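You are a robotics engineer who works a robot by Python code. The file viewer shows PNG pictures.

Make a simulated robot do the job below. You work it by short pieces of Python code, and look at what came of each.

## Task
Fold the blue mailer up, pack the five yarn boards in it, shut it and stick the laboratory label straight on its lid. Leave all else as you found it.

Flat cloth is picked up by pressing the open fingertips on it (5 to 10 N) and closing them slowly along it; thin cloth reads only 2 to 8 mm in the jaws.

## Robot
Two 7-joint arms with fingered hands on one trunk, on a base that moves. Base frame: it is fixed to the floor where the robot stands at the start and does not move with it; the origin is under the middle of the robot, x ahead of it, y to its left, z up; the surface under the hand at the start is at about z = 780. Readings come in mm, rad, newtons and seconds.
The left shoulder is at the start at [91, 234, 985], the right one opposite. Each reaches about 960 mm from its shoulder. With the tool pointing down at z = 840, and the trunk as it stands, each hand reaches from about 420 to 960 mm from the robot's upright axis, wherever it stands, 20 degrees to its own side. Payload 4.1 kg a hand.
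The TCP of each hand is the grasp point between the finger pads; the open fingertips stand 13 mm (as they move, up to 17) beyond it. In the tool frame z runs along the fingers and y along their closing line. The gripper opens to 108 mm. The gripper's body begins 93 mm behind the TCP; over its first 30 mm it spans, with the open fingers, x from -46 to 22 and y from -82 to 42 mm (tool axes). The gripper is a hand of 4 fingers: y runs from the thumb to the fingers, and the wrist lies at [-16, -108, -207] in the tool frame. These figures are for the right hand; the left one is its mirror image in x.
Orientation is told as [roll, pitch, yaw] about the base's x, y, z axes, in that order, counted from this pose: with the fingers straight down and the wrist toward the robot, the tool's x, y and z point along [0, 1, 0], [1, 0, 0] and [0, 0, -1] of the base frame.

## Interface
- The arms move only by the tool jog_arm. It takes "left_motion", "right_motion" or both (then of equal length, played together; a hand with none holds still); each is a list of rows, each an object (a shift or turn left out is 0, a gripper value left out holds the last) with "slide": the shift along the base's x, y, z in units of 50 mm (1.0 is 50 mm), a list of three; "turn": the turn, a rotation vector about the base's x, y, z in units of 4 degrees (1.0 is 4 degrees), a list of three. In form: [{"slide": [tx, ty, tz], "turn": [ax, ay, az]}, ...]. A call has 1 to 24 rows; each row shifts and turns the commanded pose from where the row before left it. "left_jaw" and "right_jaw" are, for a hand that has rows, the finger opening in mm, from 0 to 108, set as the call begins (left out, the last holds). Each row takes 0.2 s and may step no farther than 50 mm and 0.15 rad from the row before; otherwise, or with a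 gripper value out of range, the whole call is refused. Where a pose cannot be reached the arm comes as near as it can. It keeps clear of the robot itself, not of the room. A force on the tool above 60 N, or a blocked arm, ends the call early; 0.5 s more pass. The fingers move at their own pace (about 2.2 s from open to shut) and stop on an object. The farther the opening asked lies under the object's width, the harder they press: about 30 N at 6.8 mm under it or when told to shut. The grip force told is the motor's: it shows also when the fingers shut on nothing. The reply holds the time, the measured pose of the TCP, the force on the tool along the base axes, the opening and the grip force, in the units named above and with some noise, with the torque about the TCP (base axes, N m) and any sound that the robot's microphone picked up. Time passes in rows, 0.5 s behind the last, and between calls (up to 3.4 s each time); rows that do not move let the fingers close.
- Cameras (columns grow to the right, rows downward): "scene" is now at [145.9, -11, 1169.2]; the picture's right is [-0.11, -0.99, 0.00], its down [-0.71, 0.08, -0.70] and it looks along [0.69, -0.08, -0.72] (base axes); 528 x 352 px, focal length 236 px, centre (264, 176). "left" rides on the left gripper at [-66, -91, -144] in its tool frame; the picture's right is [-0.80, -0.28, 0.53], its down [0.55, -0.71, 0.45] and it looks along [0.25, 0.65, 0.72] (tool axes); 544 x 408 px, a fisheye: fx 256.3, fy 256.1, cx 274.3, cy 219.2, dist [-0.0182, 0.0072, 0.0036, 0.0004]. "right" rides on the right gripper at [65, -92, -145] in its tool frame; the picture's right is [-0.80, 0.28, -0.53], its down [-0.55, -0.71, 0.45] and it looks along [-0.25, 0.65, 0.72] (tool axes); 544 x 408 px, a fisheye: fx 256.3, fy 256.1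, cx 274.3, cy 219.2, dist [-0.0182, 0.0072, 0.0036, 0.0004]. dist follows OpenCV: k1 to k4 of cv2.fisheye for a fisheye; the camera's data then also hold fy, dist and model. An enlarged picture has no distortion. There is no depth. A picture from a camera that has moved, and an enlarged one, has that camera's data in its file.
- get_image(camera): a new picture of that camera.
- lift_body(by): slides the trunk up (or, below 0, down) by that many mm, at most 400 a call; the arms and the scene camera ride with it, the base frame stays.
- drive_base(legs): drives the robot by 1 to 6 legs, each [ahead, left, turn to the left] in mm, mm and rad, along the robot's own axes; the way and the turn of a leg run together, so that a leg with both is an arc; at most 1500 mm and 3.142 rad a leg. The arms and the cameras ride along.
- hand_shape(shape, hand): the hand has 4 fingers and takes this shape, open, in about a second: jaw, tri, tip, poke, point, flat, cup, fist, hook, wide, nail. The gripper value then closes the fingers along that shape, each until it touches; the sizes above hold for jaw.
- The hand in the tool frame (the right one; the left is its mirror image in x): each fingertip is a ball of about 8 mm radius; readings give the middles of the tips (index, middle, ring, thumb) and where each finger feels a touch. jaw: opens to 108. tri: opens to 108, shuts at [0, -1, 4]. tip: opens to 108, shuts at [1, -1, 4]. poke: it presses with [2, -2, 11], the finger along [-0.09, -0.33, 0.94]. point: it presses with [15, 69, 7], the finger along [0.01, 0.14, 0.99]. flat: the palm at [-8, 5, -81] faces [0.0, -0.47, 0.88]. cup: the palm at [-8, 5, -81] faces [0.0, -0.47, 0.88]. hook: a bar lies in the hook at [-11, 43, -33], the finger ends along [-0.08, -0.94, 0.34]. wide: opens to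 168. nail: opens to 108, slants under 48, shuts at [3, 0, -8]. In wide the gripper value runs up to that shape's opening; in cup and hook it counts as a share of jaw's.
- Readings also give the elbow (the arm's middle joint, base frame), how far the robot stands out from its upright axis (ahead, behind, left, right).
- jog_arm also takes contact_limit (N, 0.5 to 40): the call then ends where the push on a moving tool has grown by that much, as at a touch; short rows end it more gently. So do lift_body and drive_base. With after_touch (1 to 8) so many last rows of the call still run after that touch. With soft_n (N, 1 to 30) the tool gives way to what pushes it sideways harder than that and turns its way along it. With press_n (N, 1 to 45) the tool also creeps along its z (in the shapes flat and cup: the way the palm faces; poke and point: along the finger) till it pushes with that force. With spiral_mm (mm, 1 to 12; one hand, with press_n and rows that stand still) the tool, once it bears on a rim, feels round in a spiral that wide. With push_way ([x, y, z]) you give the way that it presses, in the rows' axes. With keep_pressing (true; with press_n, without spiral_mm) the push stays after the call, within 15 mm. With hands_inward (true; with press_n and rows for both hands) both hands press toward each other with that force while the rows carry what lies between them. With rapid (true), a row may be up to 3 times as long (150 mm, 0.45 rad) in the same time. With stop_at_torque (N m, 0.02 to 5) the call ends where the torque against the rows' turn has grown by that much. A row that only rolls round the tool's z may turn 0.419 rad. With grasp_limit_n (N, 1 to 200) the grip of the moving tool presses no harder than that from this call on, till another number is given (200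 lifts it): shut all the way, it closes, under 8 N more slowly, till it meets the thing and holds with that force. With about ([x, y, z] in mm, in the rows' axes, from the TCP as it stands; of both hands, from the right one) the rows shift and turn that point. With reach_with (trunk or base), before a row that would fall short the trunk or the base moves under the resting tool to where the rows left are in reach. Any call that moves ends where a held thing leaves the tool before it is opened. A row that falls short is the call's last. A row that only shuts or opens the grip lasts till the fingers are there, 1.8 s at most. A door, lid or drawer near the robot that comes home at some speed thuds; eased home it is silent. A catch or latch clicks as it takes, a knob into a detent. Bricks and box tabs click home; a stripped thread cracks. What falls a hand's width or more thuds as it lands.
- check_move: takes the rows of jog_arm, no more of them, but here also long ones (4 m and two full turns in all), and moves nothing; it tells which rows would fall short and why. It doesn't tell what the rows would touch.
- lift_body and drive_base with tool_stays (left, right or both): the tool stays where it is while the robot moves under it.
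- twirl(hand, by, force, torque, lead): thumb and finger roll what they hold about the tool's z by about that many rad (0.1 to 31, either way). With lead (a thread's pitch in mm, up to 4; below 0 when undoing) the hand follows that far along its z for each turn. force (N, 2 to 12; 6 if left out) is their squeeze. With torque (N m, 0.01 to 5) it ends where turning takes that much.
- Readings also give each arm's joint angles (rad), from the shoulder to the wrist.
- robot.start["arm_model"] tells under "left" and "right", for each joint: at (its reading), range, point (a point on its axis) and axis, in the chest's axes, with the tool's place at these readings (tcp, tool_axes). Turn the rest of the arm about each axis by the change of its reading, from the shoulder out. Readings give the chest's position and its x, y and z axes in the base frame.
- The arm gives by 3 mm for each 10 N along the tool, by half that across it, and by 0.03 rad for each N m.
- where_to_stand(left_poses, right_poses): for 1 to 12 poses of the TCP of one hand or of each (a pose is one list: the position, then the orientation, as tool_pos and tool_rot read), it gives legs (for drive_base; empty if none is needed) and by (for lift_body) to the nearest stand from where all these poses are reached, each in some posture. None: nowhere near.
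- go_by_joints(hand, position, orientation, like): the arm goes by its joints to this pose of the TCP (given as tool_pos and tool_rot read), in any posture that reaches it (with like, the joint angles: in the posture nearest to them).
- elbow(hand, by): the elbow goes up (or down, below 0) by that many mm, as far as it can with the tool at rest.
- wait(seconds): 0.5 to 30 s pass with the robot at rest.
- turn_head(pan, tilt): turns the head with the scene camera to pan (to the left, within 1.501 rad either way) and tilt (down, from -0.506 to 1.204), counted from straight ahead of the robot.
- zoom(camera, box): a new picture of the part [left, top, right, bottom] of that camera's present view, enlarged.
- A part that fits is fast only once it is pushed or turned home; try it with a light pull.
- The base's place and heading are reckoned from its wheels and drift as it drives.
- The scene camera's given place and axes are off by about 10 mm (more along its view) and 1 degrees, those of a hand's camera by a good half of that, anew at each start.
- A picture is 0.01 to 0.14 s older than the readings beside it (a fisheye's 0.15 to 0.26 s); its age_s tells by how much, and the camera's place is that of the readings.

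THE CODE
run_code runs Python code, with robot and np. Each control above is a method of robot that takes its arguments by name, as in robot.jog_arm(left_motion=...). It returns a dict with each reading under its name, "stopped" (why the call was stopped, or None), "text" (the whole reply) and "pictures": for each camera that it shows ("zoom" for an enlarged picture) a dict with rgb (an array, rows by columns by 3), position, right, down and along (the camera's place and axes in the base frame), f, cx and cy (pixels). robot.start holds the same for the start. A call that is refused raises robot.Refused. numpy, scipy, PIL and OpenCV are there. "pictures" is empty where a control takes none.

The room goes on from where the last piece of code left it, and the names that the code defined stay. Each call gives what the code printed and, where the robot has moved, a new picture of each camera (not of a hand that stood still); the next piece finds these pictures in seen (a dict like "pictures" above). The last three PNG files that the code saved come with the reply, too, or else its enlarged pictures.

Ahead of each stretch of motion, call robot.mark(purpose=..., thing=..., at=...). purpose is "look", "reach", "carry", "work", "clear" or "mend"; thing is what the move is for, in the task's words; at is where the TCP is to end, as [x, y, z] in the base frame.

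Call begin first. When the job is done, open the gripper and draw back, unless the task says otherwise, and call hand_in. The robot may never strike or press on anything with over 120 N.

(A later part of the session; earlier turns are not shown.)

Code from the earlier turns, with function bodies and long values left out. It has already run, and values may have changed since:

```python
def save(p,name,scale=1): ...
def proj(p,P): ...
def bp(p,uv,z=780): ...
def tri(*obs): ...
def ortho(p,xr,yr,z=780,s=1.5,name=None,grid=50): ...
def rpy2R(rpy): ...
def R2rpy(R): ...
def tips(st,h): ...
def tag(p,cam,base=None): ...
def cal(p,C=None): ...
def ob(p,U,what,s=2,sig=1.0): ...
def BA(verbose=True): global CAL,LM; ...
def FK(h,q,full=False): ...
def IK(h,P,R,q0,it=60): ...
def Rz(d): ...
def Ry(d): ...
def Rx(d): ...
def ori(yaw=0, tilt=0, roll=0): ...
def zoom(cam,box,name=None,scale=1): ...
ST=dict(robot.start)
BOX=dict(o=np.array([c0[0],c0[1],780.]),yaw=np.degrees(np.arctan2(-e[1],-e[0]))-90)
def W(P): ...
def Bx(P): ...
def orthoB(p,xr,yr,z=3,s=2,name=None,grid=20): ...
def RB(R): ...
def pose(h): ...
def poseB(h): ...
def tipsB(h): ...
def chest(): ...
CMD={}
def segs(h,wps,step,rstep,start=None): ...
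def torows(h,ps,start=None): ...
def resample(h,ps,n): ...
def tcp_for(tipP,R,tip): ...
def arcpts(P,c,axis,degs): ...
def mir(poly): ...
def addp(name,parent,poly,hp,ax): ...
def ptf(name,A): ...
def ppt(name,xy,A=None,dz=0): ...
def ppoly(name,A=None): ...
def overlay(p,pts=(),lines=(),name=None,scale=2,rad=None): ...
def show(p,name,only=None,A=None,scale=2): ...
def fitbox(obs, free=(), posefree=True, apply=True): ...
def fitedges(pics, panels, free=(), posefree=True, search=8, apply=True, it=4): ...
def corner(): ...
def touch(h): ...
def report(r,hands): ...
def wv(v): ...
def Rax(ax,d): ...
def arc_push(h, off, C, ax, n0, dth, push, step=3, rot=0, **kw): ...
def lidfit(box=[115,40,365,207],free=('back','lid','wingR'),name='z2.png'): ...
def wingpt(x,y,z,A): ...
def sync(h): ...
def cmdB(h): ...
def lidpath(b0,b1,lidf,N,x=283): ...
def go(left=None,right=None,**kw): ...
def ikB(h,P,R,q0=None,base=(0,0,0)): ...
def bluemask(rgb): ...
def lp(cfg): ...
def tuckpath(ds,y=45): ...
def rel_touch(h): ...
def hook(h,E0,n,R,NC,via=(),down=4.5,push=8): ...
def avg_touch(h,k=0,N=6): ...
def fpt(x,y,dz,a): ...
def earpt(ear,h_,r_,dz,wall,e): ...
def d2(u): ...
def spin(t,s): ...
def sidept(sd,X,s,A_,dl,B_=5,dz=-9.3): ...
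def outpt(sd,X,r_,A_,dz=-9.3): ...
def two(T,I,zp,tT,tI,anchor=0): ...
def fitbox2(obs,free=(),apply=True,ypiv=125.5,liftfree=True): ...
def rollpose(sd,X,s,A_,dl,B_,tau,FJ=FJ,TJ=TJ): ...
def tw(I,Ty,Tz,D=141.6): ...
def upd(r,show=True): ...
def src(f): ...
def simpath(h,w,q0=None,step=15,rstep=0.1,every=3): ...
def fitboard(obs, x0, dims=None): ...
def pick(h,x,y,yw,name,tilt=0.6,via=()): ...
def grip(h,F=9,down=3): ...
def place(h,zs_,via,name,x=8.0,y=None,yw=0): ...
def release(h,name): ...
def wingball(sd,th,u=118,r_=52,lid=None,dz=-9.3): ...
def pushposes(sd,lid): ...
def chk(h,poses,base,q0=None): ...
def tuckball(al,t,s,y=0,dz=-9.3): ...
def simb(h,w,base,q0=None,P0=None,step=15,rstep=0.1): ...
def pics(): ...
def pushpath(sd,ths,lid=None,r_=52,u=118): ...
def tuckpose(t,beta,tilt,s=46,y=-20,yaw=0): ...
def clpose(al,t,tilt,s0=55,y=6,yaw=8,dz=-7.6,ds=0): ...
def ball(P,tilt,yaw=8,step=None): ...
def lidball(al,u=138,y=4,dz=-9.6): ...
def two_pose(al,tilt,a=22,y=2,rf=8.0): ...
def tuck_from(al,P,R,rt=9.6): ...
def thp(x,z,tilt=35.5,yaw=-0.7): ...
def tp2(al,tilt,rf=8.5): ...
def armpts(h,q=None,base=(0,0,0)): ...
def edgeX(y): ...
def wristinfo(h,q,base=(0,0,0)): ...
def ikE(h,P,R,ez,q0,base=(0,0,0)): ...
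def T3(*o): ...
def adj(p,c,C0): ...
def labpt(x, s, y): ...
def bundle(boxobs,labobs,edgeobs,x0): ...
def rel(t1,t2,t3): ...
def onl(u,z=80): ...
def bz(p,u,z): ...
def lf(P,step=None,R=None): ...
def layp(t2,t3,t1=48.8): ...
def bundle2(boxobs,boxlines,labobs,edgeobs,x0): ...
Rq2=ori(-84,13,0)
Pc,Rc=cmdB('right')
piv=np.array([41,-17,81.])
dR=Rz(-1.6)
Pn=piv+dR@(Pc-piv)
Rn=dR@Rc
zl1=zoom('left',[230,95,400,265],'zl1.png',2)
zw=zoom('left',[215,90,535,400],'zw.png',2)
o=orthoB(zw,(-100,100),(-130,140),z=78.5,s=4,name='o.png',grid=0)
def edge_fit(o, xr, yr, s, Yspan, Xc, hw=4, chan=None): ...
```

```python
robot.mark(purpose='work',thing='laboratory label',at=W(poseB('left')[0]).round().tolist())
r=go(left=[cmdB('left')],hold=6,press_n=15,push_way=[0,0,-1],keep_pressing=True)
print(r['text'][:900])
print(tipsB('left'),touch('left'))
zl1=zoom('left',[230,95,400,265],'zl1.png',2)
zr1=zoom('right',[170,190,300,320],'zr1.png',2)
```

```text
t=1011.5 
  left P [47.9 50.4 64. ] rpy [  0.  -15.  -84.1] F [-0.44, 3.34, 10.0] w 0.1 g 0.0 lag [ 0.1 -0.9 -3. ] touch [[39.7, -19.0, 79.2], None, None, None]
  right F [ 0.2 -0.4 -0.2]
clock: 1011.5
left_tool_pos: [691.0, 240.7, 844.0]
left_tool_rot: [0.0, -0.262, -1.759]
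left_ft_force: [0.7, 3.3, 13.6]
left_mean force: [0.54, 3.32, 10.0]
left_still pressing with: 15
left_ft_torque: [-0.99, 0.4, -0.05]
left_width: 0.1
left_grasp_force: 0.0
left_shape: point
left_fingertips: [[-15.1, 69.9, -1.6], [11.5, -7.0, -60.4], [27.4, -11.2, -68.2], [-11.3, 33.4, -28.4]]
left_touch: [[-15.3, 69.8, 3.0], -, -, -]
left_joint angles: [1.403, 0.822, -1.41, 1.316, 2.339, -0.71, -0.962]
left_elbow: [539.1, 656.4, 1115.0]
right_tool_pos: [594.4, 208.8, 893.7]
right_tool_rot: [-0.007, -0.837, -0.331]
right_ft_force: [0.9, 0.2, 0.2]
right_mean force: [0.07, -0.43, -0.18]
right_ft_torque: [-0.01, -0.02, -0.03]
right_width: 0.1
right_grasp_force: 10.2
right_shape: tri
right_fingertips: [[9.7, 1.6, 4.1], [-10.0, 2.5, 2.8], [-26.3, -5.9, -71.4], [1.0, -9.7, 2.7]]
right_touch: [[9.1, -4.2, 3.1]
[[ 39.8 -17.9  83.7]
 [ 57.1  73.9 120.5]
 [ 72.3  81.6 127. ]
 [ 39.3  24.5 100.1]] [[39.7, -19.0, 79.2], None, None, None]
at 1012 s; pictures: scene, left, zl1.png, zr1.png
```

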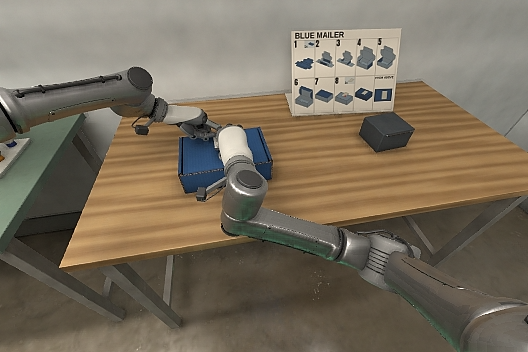

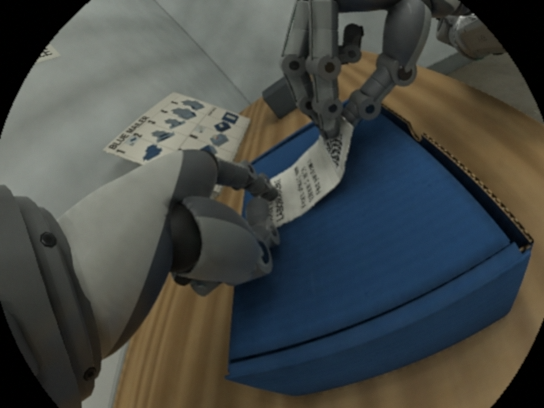

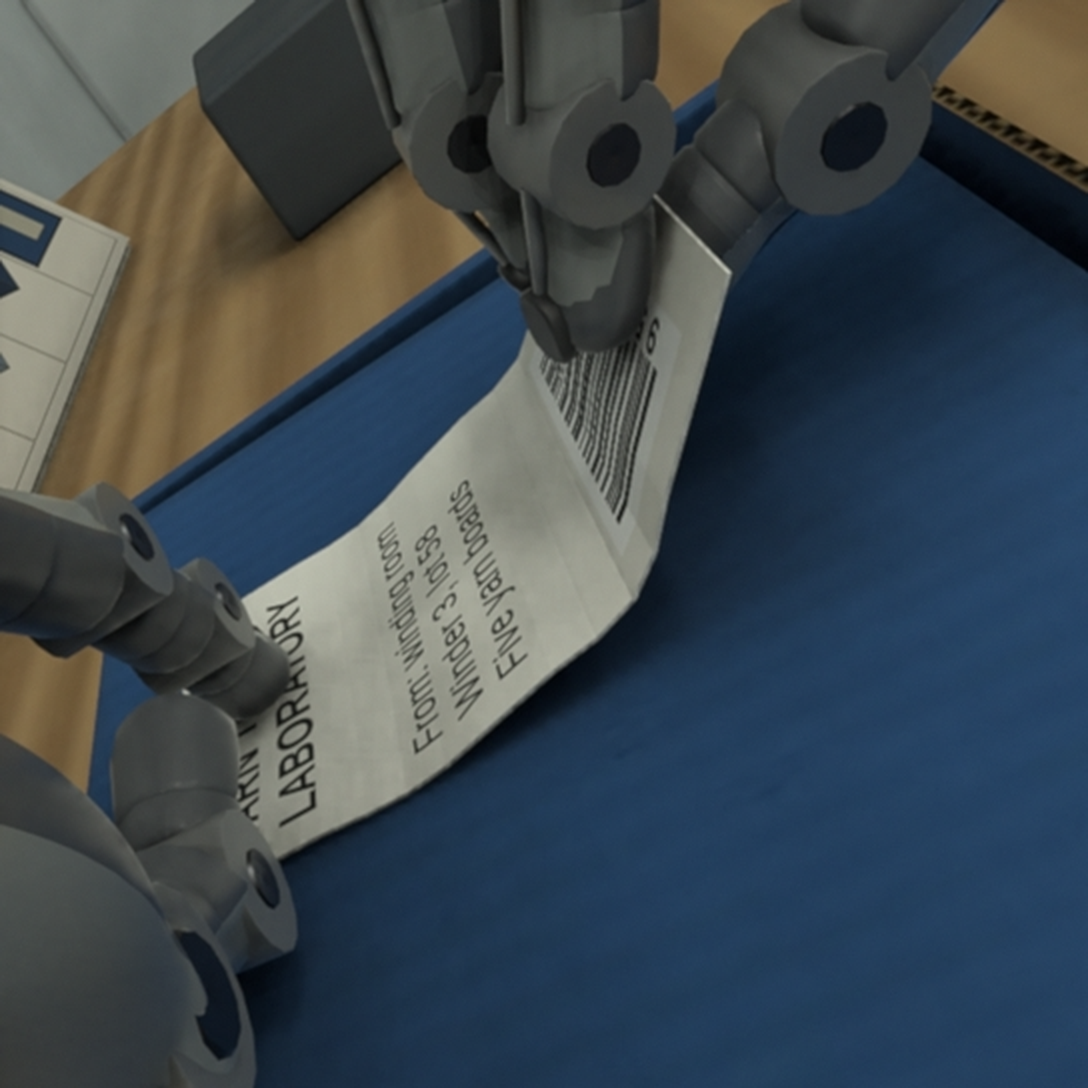

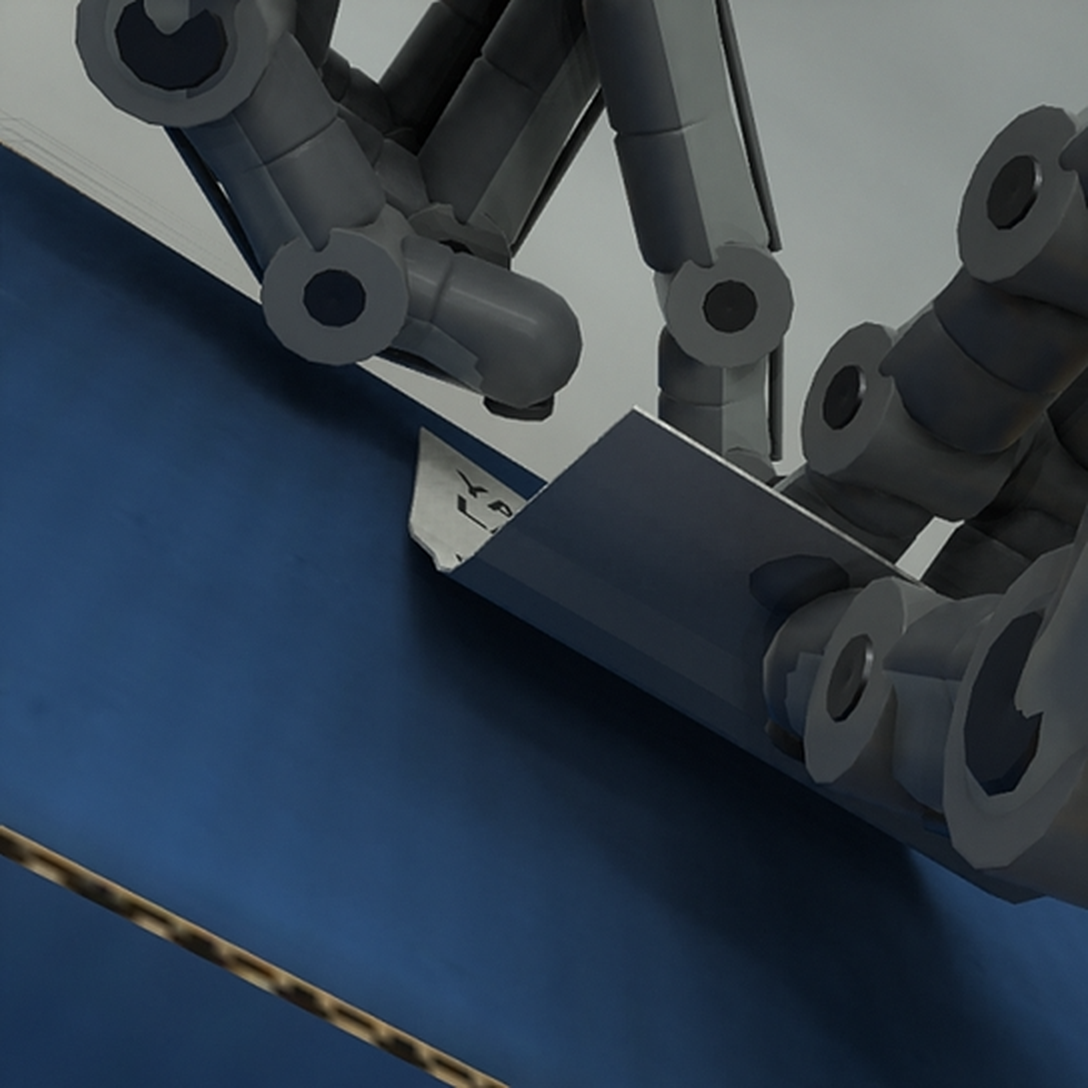

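```python
Pc,Rc=cmdB('right')
robot.mark(purpose='clear',thing='laboratory label',at=W(Pc+[-45,0,2]).round().tolist())
r=go(right=[(Pc,Rc),(Pc+[0,0,0.5],Rc,0.12),(Pc+[-16,0,2],Rc,2.5)],right_jaw=24,grasp_limit_n=200)
print(r['text'][:260]); print(tipsB('right'))
zl1=zoom('left',[230,75,420,265],'zl1.png',2)
zr1=zoom('right',[170,190,320,340],'zr1.png',2)
```

```text
t=1015.8 
  left F [-0.7  0.2 16. ]
  right P [-51.1  -9.  115.4] rpy [ -0.4 -48.   -2.3] F [0.15, -0.16, 1.4] w 23.1 g 0.1 lag [ 0.4  2.4 -1.5] touch None
clock: 1015.8
left_tool_pos: [691.7, 239.4, 845.3]
left_tool_rot: [0.001, -0.263, -1.76]
left_ft_force: [-0.6, 0.4, 16.0]
left_still pressing with: 15
left_ft_torque: [-0.95, 0.43, -0.03]
left_width: 103.8
left_grasp_force: 0.0
left_shape: point
left_fingertip
[[ -33.9   -0.4  126.6]
 [ -36.   -19.4  127.3]
 [-101.7  -33.6  149.1]
 [ -62.4   -9.2   97.8]]
at 1016 s; pictures: scene, right, left, zl1.png, zr1.png
```

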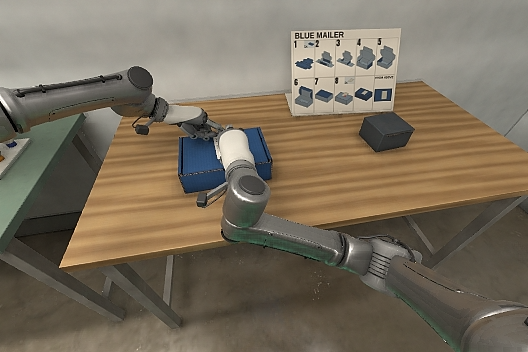

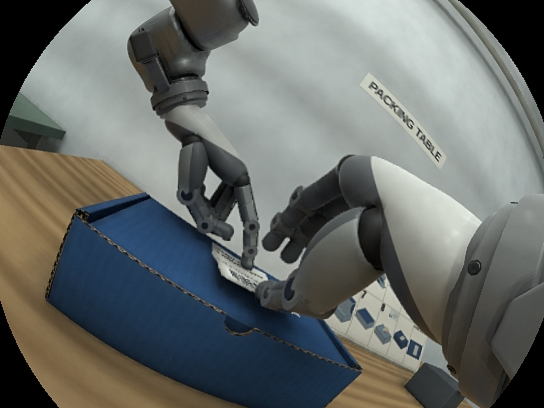

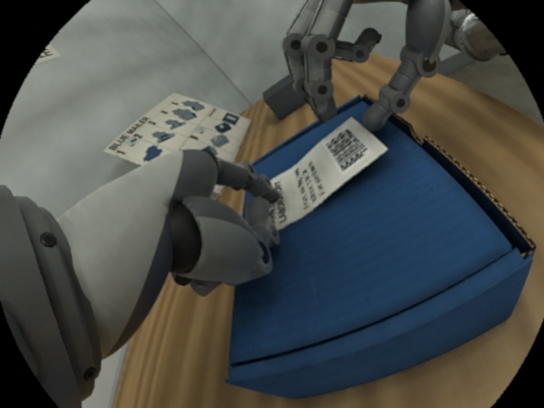

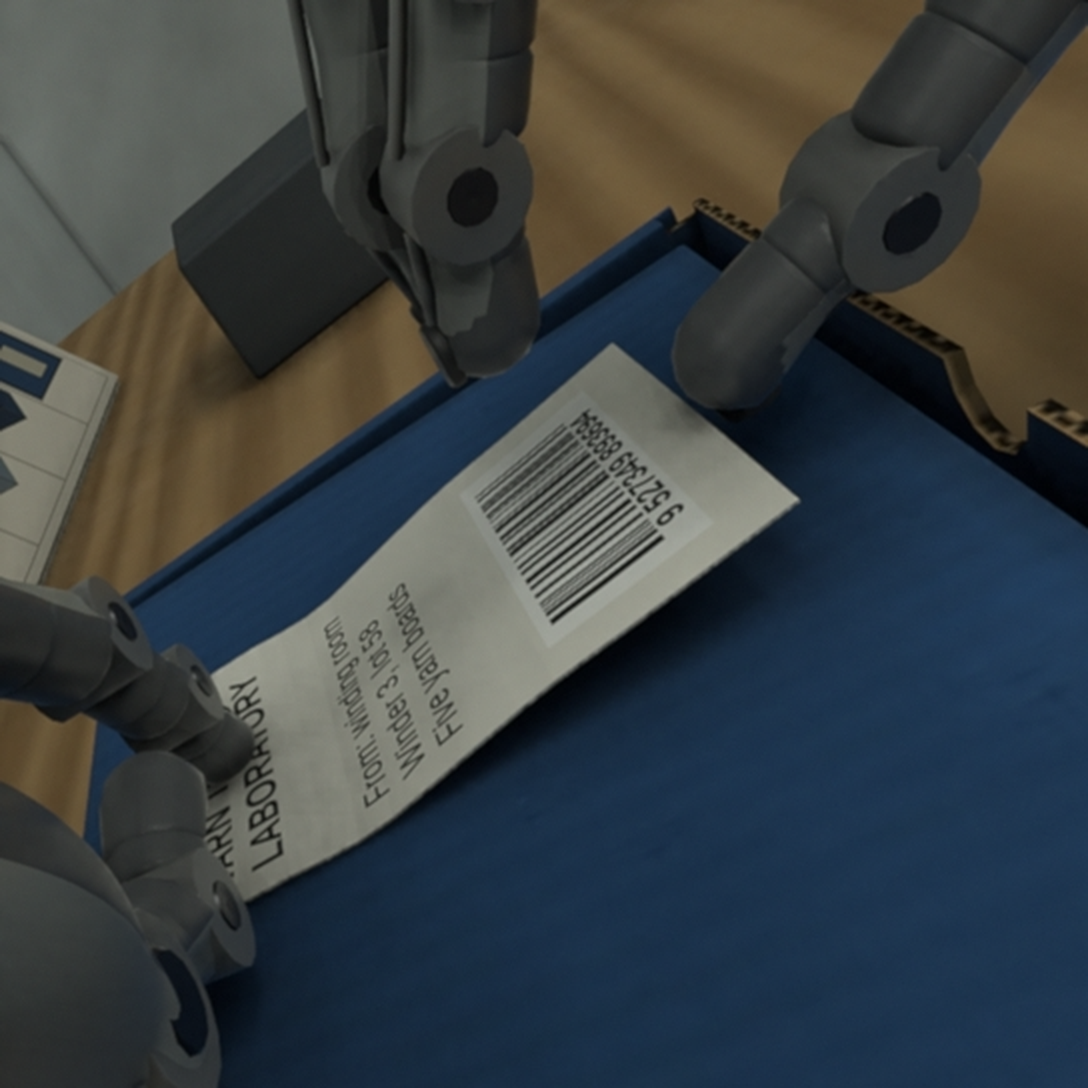

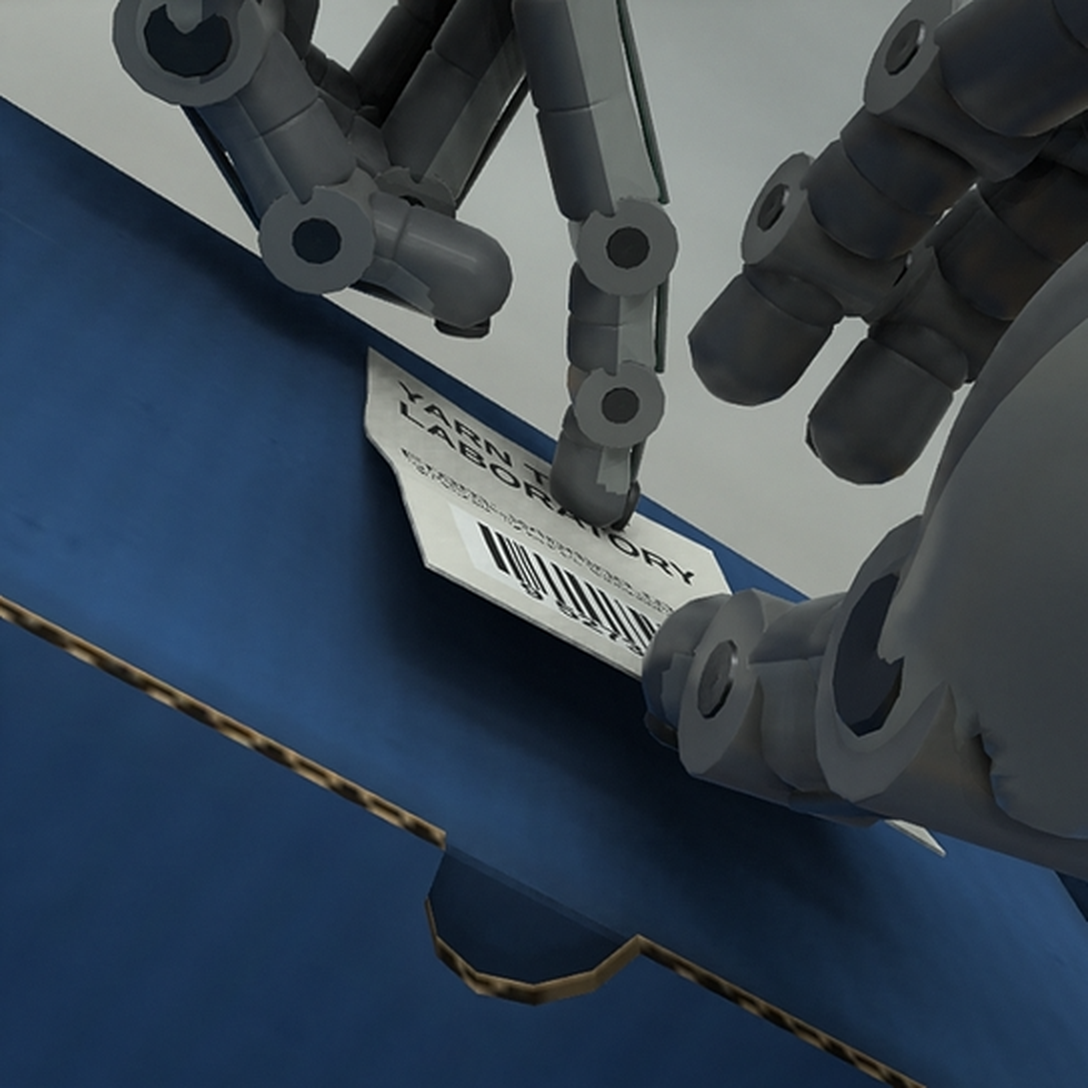

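```python
Pc,Rc=cmdB('right')
r=go(right=[(Pc+[-26,0,6],Rc,5)])
zl1=zoom('left',[230,75,420,265],'zl1.png',2)
zr1=zoom('right',[170,190,320,340],'zr1.png',2)
```

```text
t=1018.0 
  left F [-0.2  0.4 15.6]
  right P [-77.8  -7.4 121.7] rpy [ -0.4 -48.   -2.3] F [0.48, 0.14, 1.1] w 23.1 g 0.0 lag [ 1.2  0.8 -1.8] touch None
at 1018 s; pictures: scene, right, zl1.png, zr1.png
```

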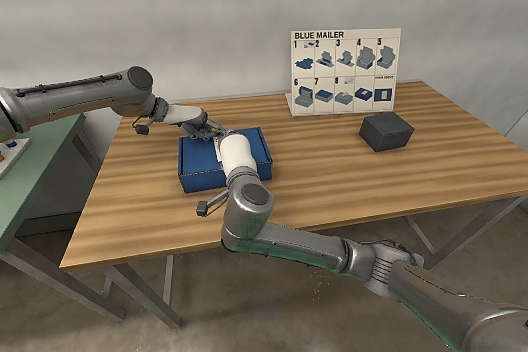

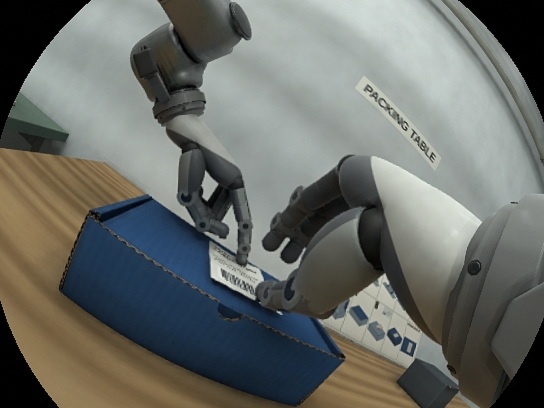

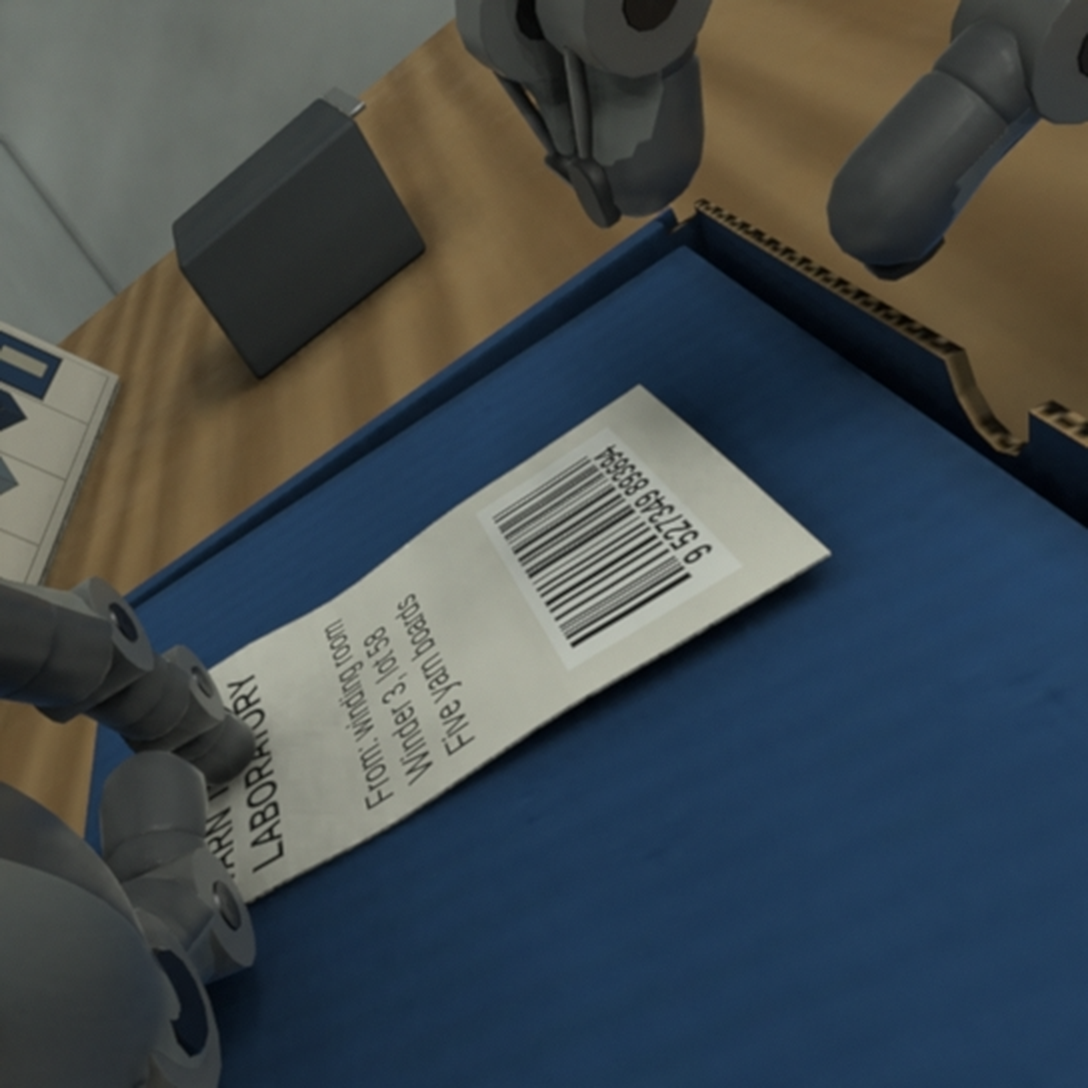

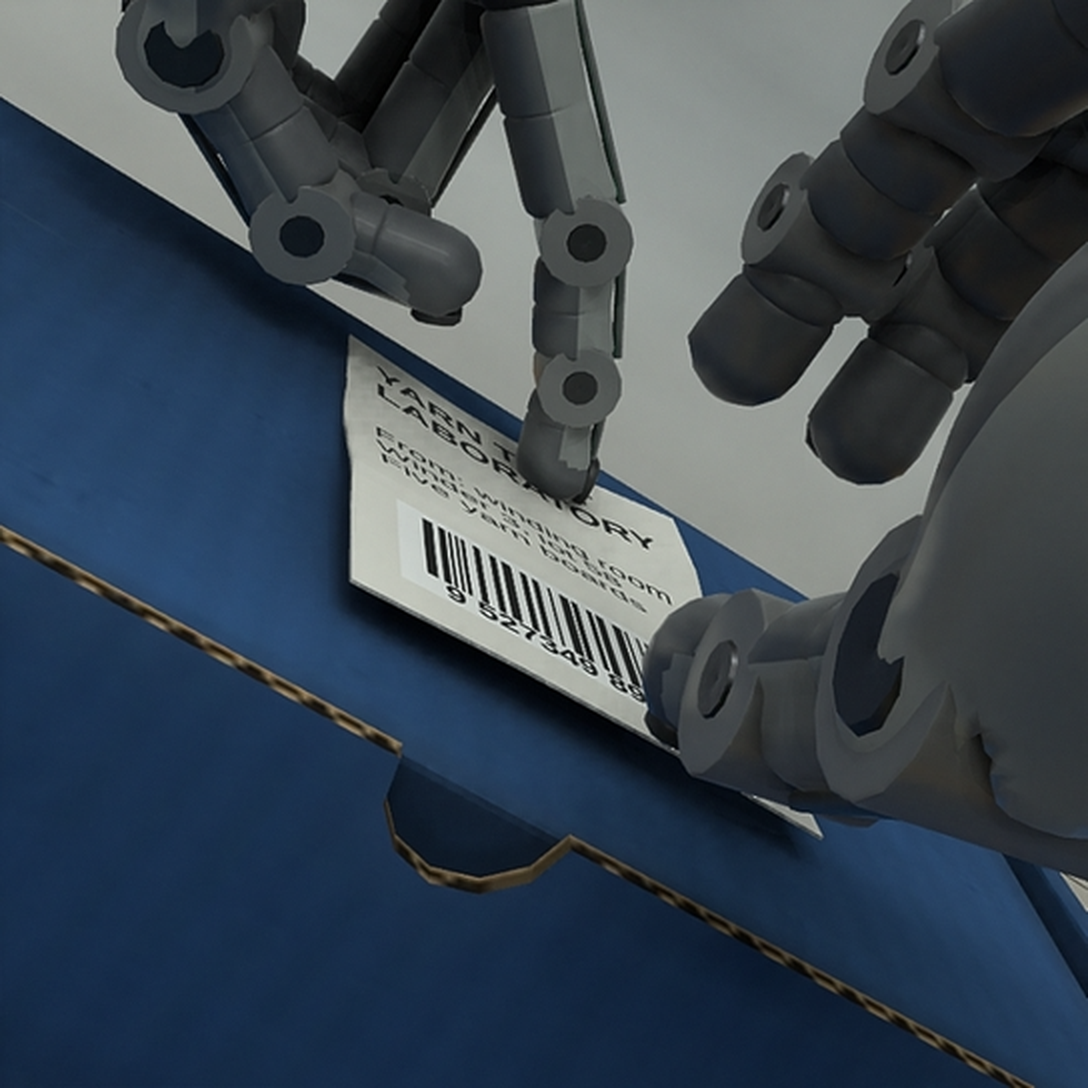

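```python
Pc,Rc=cmdB('right')
wr_=[(Pc+[-15,-15,35],Rc),(np.array([-120,-170,230.]),ori(10,35,0))]
q=simpath('right',wr_); print(wristinfo('right',q))
go(right=wr_,check=True)
q=simpath('left',[lf((x,y,84),R=Rq2) for x,y in [(3,-17),(-35,-17),(-35,-42),(3,-42),(41,-42),(41,9),(3,9),(-35,9)]]); print(wristinfo('left',q))
for nm,u,z_ in [('NL',(831,552),82),('NR',(639,384),82),('Le',(330,858),79.5),('Re',(290,625),79.5),('fr',(682,246),75)]: print(nm,bz(zl1,u,z_))
```

```text
[-92. -22. 155.] [0.49, 0.18, -0.83, 2.08, -0.67, -1.3, 0.9] dmax 0.13 err 0/0 margin 0.43(j4) elbow [-459. -239.   -4.] wrist [-319.  -28.  212.]
[-120. -170.  230.] [0.66, 0.86, -0.59, 2.44, 0.26, -1.33, 0.97] dmax 0.13 err 0/0 margin 0.07(j4) elbow [-459. -466.  146.] wrist [-321. -222.  337.]
clear 162 at [-459. -466.  146.]; wrist [-321. -222.  337.] low end [-358. -168.  255.]
7 rows: every row is in reach
right fingertips at the last pose, as now bent (base frame): [[485.0, 84.0, 1018.0], [482.0, 65.0, 1019.0], [421.0, 55.0, 1056.0], [450.0, 78.0, 997.0]]
[11. 49. 69.] [1.04, 0.76, -0.84, 1.55, 1.68, -0.99, -0.56] dmax 0.42 err 0/0 margin 0.96(j4) elbow [-244.  431.  221.] wrist [ 11. 202. 247.]
[-27.  49.  69.] [0.94, 0.78, -0.77, 1.72, 1.57, -1.01, -0.44] dmax 0.06 err 0/0 margin 0.79(j4) elbow [-261.  449.  197.] wrist [-27. 202. 247.]
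[-27.  24.  69.] [0.97, 0.73, -0.79, 1.7, 1.53, -1.01, -0.41] dmax 0.03 err 0/0 margin 0.81(j4) elbow [-254.  430.  194.] wrist [-27. 177. 247.]
[11. 24. 69.] [1.01, 0.66, -0.75, 1.53, 1.57, -1.06, -0.53] dmax 0.06 err 0/0 margin 0.95(j6) elbow [-242.  405.  197.] wrist [ 11. 177. 247.]
[49. 24. 69.] [1.06, 0.59, -0.7, 1.33, 1.6, -1.12, -0.65] dmax 0.07 err 0/0 margin 0.89(j6) elbow [-230.  373.  203.] wrist [ 49. 177. 247.]
[49. 75. 69.] [1.0, 0.66, -0.65, 1.37, 1.64, -1.17, -0.7] dmax 0.02 err 0/0 margin 0.84(j6) elbow [-242.  405.  199.] wrist [ 49. 228. 247.]
[11. 75. 69.] [0.94, 0.73, -0.67, 1.56, 1.61, -1.12, -0.59] dmax 0.07 err 0/0 margin 0.89(j6) elbow [-258.  435.  190.] wrist [ 11. 228. 247.]
[-27.  75.  69.] [0.89, 0.79, -0.69, 1.73, 1.58, -1.07, -0.48] dmax 0.06 err 0/0 margin 0.78(j4) elbow [-272.  461.  187.] wrist [-27. 228. 247.]
clear 127 at [-272.  461.  187.]; wrist [-27. 228. 247.] low end [-116.  187.  284.]
Traceback (most recent call last):
  File "code329", line 6, in <module>
    for nm,u,z_ in [('NL',(831,552),82),('NR',(639,384),82),('Le',(330,858),79.5),('Re',(290,625),79.5),('fr',(682,246),75)]: print(nm,bz(zl1,u,z_))
                                                                                                                                       ~~^^^^^^^^^^
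  File "code306", line 2, in bz
    def bz(p,u,z): return Bx(bp(cal(p),np.array(u)/2,780+z)).round(1)
                             ~~^^^^^^^^^^^^^^^^^^^^^^^^^^^^
  File "code4", line 25, in bp
    d=ray(p,uv); t=(z-p['position'][2])/d[2]; return p['position']+t*d
TypeError: 'numpy.ndarray' object is not callable
at 1018 s; pictures: scene
```

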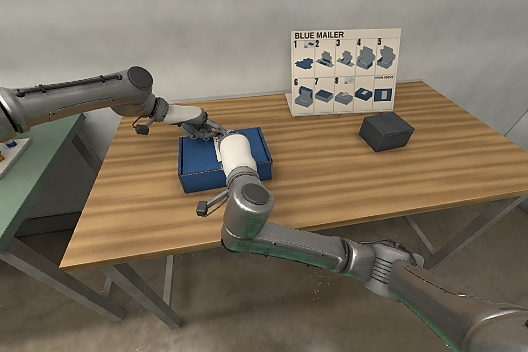

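```python
import linecache,re
src=''.join(linecache.getlines('code4'))
m=re.search(r'def ray\(.*?(?=\ndef )',src,re.S); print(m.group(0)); exec(m.group(0))
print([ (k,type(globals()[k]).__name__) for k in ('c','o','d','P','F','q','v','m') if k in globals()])
for nm,u,z_ in [('NL',(831,552),82),('NR',(639,384),82),('Le',(330,858),79.5),('Re',(290,625),79.5),('fr',(682,246),75)]: print(nm,bz(zl1,u,z_))
```

```text
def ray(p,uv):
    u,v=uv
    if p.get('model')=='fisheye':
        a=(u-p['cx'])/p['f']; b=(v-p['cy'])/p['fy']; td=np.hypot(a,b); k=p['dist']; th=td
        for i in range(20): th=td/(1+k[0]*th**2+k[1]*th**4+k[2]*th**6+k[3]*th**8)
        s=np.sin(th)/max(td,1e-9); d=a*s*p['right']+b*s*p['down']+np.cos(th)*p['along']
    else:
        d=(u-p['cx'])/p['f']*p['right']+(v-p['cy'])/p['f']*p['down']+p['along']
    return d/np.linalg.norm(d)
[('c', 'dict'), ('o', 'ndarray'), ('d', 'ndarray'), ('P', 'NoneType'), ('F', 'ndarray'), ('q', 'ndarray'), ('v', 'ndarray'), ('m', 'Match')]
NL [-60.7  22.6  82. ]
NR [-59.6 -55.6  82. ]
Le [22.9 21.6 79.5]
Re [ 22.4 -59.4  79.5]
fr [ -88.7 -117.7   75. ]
at 1018 s; pictures: none, as the robot has not moved
```

```python
sync('left')
Pc,Rc=cmdB('right')
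wr_=[(Pc+[-10,-12,40],Rc,20),(np.array([-90,-175,225.]),ori(10,38,0),25)]
robot.mark(purpose='clear',thing='laboratory label',at=W(wr_[-1][0]).round().tolist())
r=go(right=wr_,left=[lf((39,-17,96),step=5,R=Rq2),lf((3,-17,95),step=10,R=Rq2)],right_jaw=108)
print(tipsB('left')[0], cmdB('left')[0])
zl1=zoom('left',[215,115,385,285],'zl1.png',2)
zs=zoom('scene',[170,115,290,205],'zs.png',2)
```

```text
t=1021.1 
  left P [10.9 51.4 77. ] rpy [  0.2 -10.9 -84.3] F [0.29, 0.09, 0.5] w 0.0 g 0.1 lag [ 0.2 -2.   3.5] touch None
  right P [ -88.9 -177.4  225.9] rpy [  0.3 -37.9   9.5] F [0.64, 0.3, -0.5] w 105.0 g 0.1 lag [-1.1  2.4 -0.9] touch None
[  2.4 -16.8  89.9] [11.1 49.4 80.5]
at 1021 s; pictures: scene, right, left, zl1.png, zs.png
```

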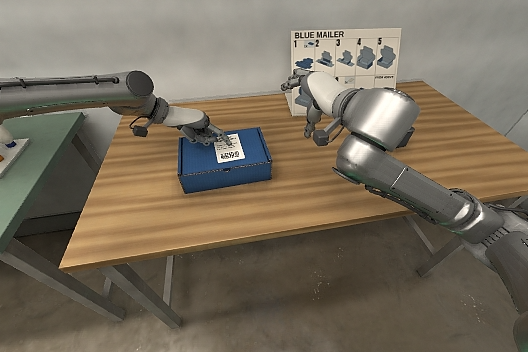

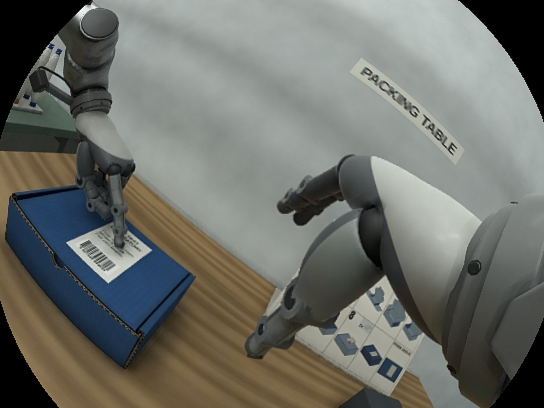

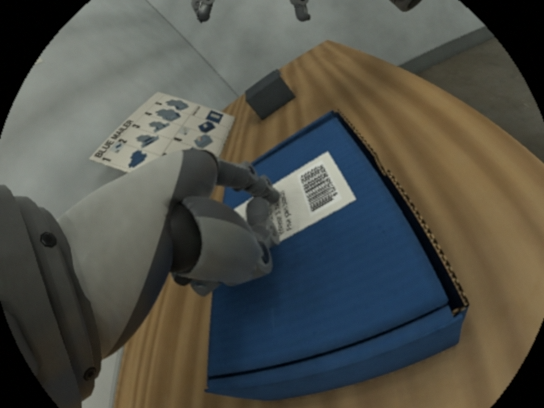

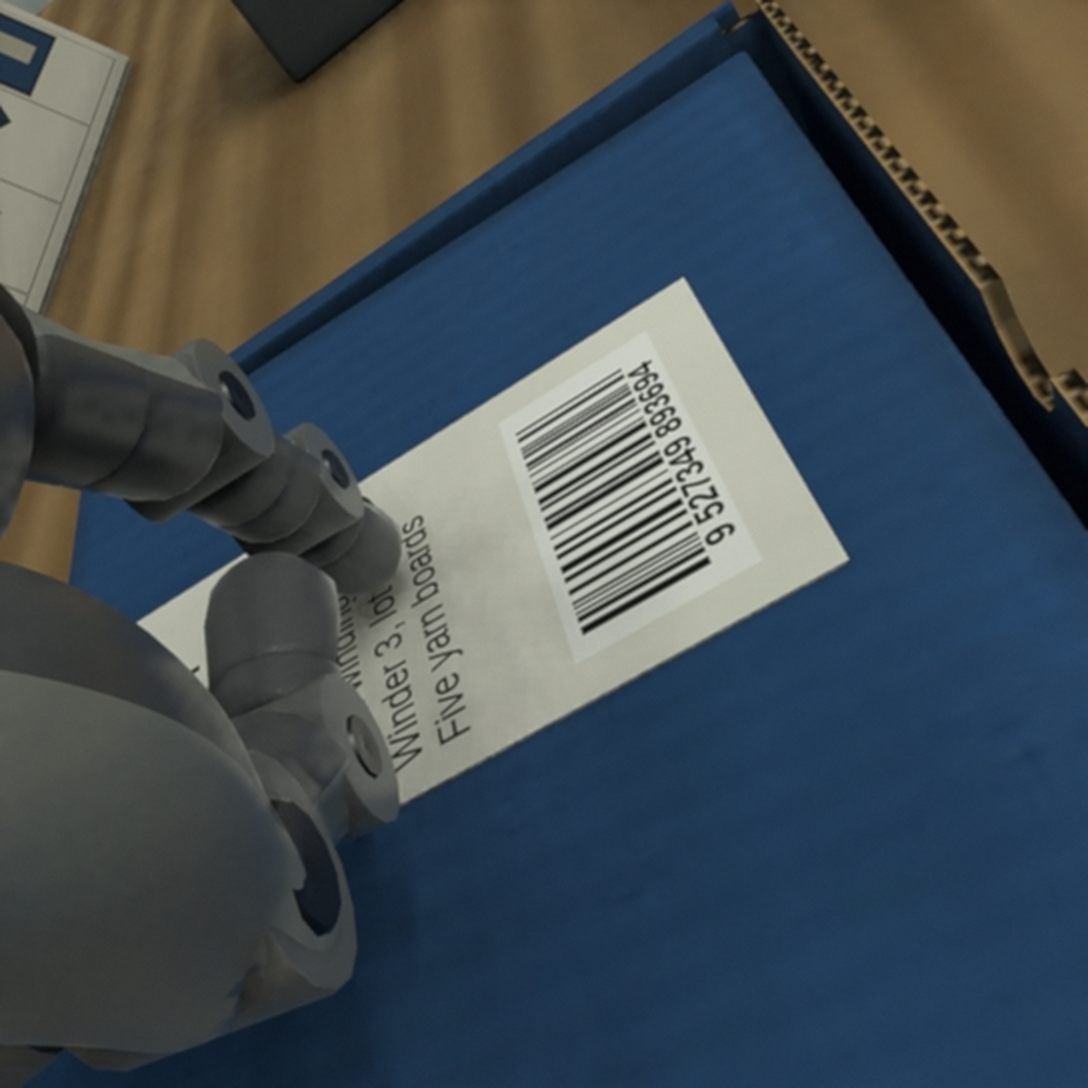

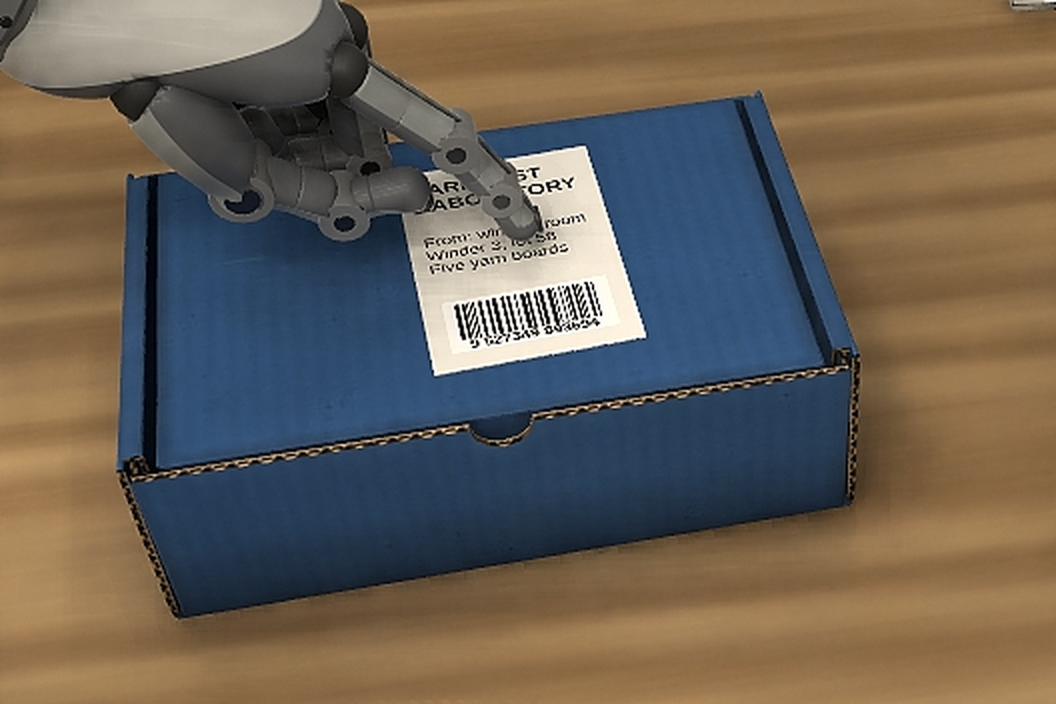

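```python
sync('left')
def lidz(x): return np.interp(x,[-80,20,81],[74.5,77.3,80.4])
robot.mark(purpose='work',thing='laboratory label',at=W(lf((3,-17,83),R=Rq2)[0]).round().tolist())
r=go(left=[lf((3,-17,83.5),step=3.5,R=Rq2)],hold=10,press_n=15,push_way=[0,0,-1])
print(r['text'][:260]); print(tipsB('left')[0],touch('left')[0])
zs=zoom('scene',[170,115,290,205],'zs.png',2)
zr1=zoom('right',[10,160,200,370],'zr1.png',2)
```

```text
t=1024.2 
  left P [10.7 49.7 64.2] rpy [ -0.3 -15.2 -83.9] F [-1.77, 4.79, 14.66] w 0.0 g 0.0 lag [ 0.3 -1.3 -4.4] touch [[3.1, -18.4, 77.9], None, None, None]
  right F [-0.2 -0.2  0. ]
clock: 1024.2
left_tool_pos: [655.1, 250.7, 844.2]
left_tool_rot: [-0.005, -0.265, -1.755]
left_ft_force: [-1.0, 2.9, 14.2]
left_mean force: [-0.32, 5.1, 14.66]
left_ft_torque: [-0.94, 0.35, -0.14]
left_width: 0.0
left_grasp_force: 0.0
left_shape: point
left_f
[  2.5 -17.6  83.1] [3.1, -18.4, 77.9]
at 1024 s; pictures: scene, left, zs.png, zr1.png
```

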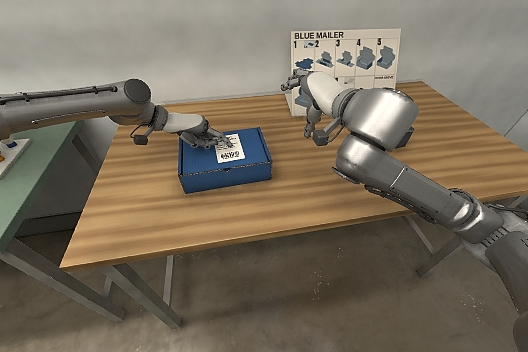

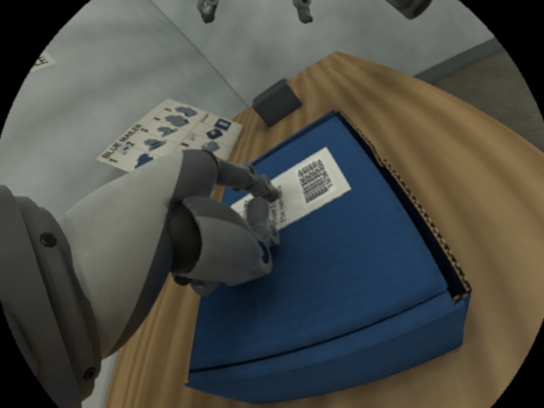

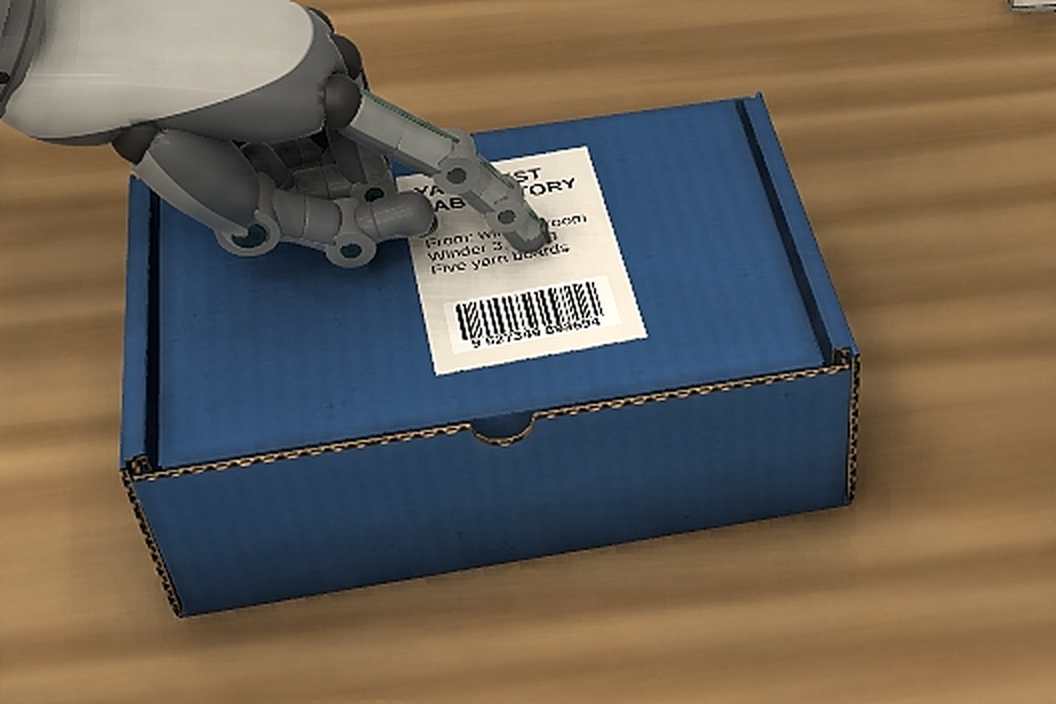

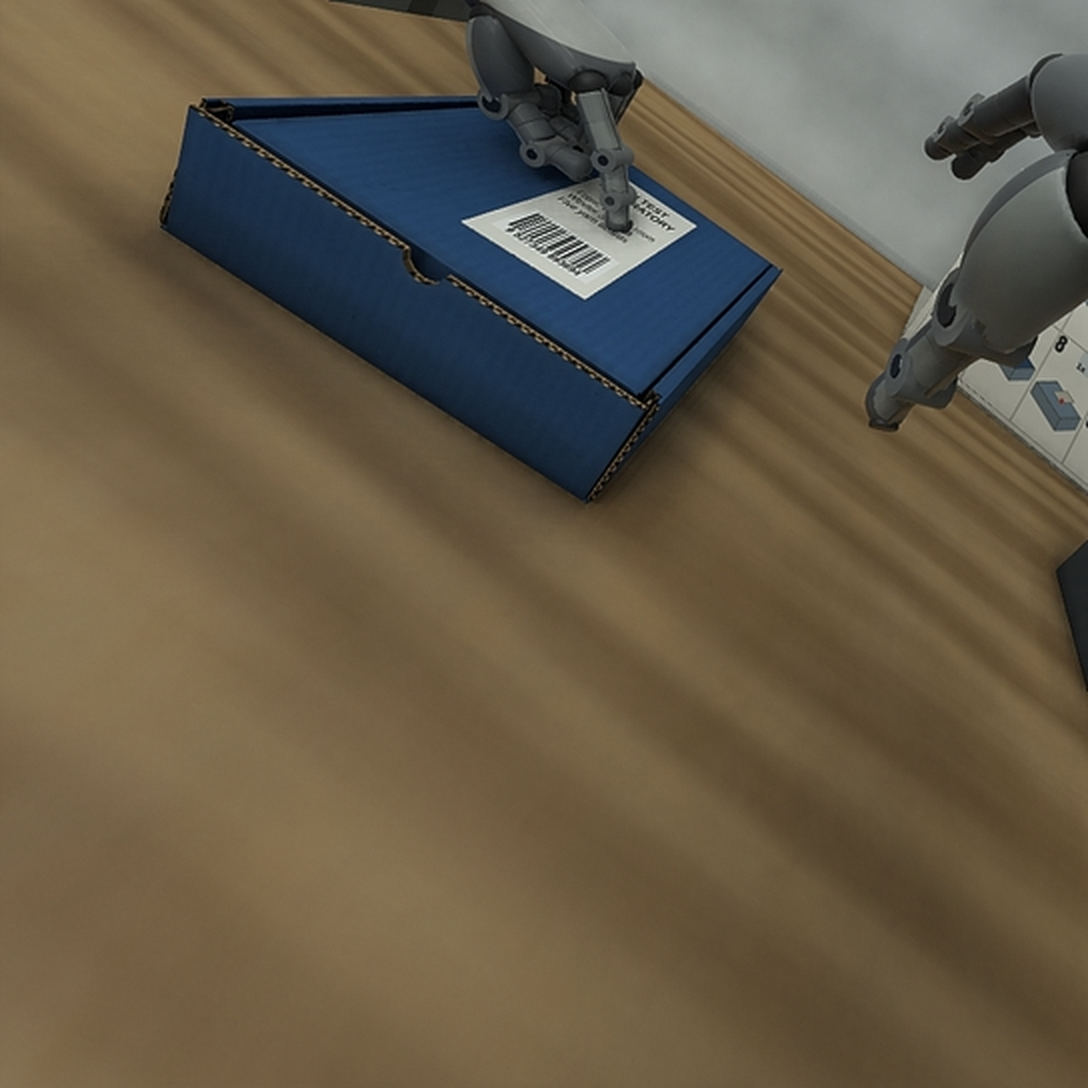

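```python
def unpress():
    P_,R_=poseB('left'); CMD['left']=(W(P_+[0.3,-3,-8]),Rz(BOX['yaw'])@Rq2) if False else CMD['left']
print(CMD['left'])
```

```text
(array([655. , 249.3, 839.8]), array([[ 1. , -0.2, -0.1],
       [-0.2, -0.9, -0.3],
       [-0. ,  0.3, -1. ]]))
at 1024 s; pictures: none, as the robot has not moved
```

```python
def dab(x,y,N=15,hold=8):
    # leave the present spot (the true command lies ~8 mm under the pressed tool), go over (x,y), press there
    P_,R_=poseB('left'); t=tipsB('left')[0]
    CMD['left']=(W(P_+[0,-2.5,-8]),Rz(BOX['yaw'])@Rq2)
    robot.mark(purpose='work',thing='laboratory label',at=W(lf((x,y,lidz(x)+6),R=Rq2)[0]).round().tolist())
    go(left=[lf((t[0],t[1],lidz(t[0])+15),step=9,R=Rq2),lf((x,y,lidz(x)+14),step=16,R=Rq2)],quiet=True)
    a=tipsB('left')[0]; sync('left')
    r=go(left=[lf((x,y,lidz(x)+5),step=5,R=Rq2)],hold=hold,press_n=N,push_way=[0,0,-1],quiet=True)
    print('hover',a,'pressed',tipsB('left')[0],touch('left')[0],'F',ST['left_ft_force'],ST.get('left_mean force'),r['stopped'],[l for l in r['text'].split('\n') if 'sound' in l or 'heard' in l])
    return r
r=dab(-35,-17)
zs=zoom('scene',[170,115,290,205],'zs.png',2)
```

```text
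hover [-32.4 -15.4  90.5] pressed [-33.7 -19.4  81.1] [-33.6, -19.2, 75.9] F [0.8, 4.1, 16.1] [1.27, 5.28, 14.52] None []
at 1028 s; pictures: scene, left, zs.png
```

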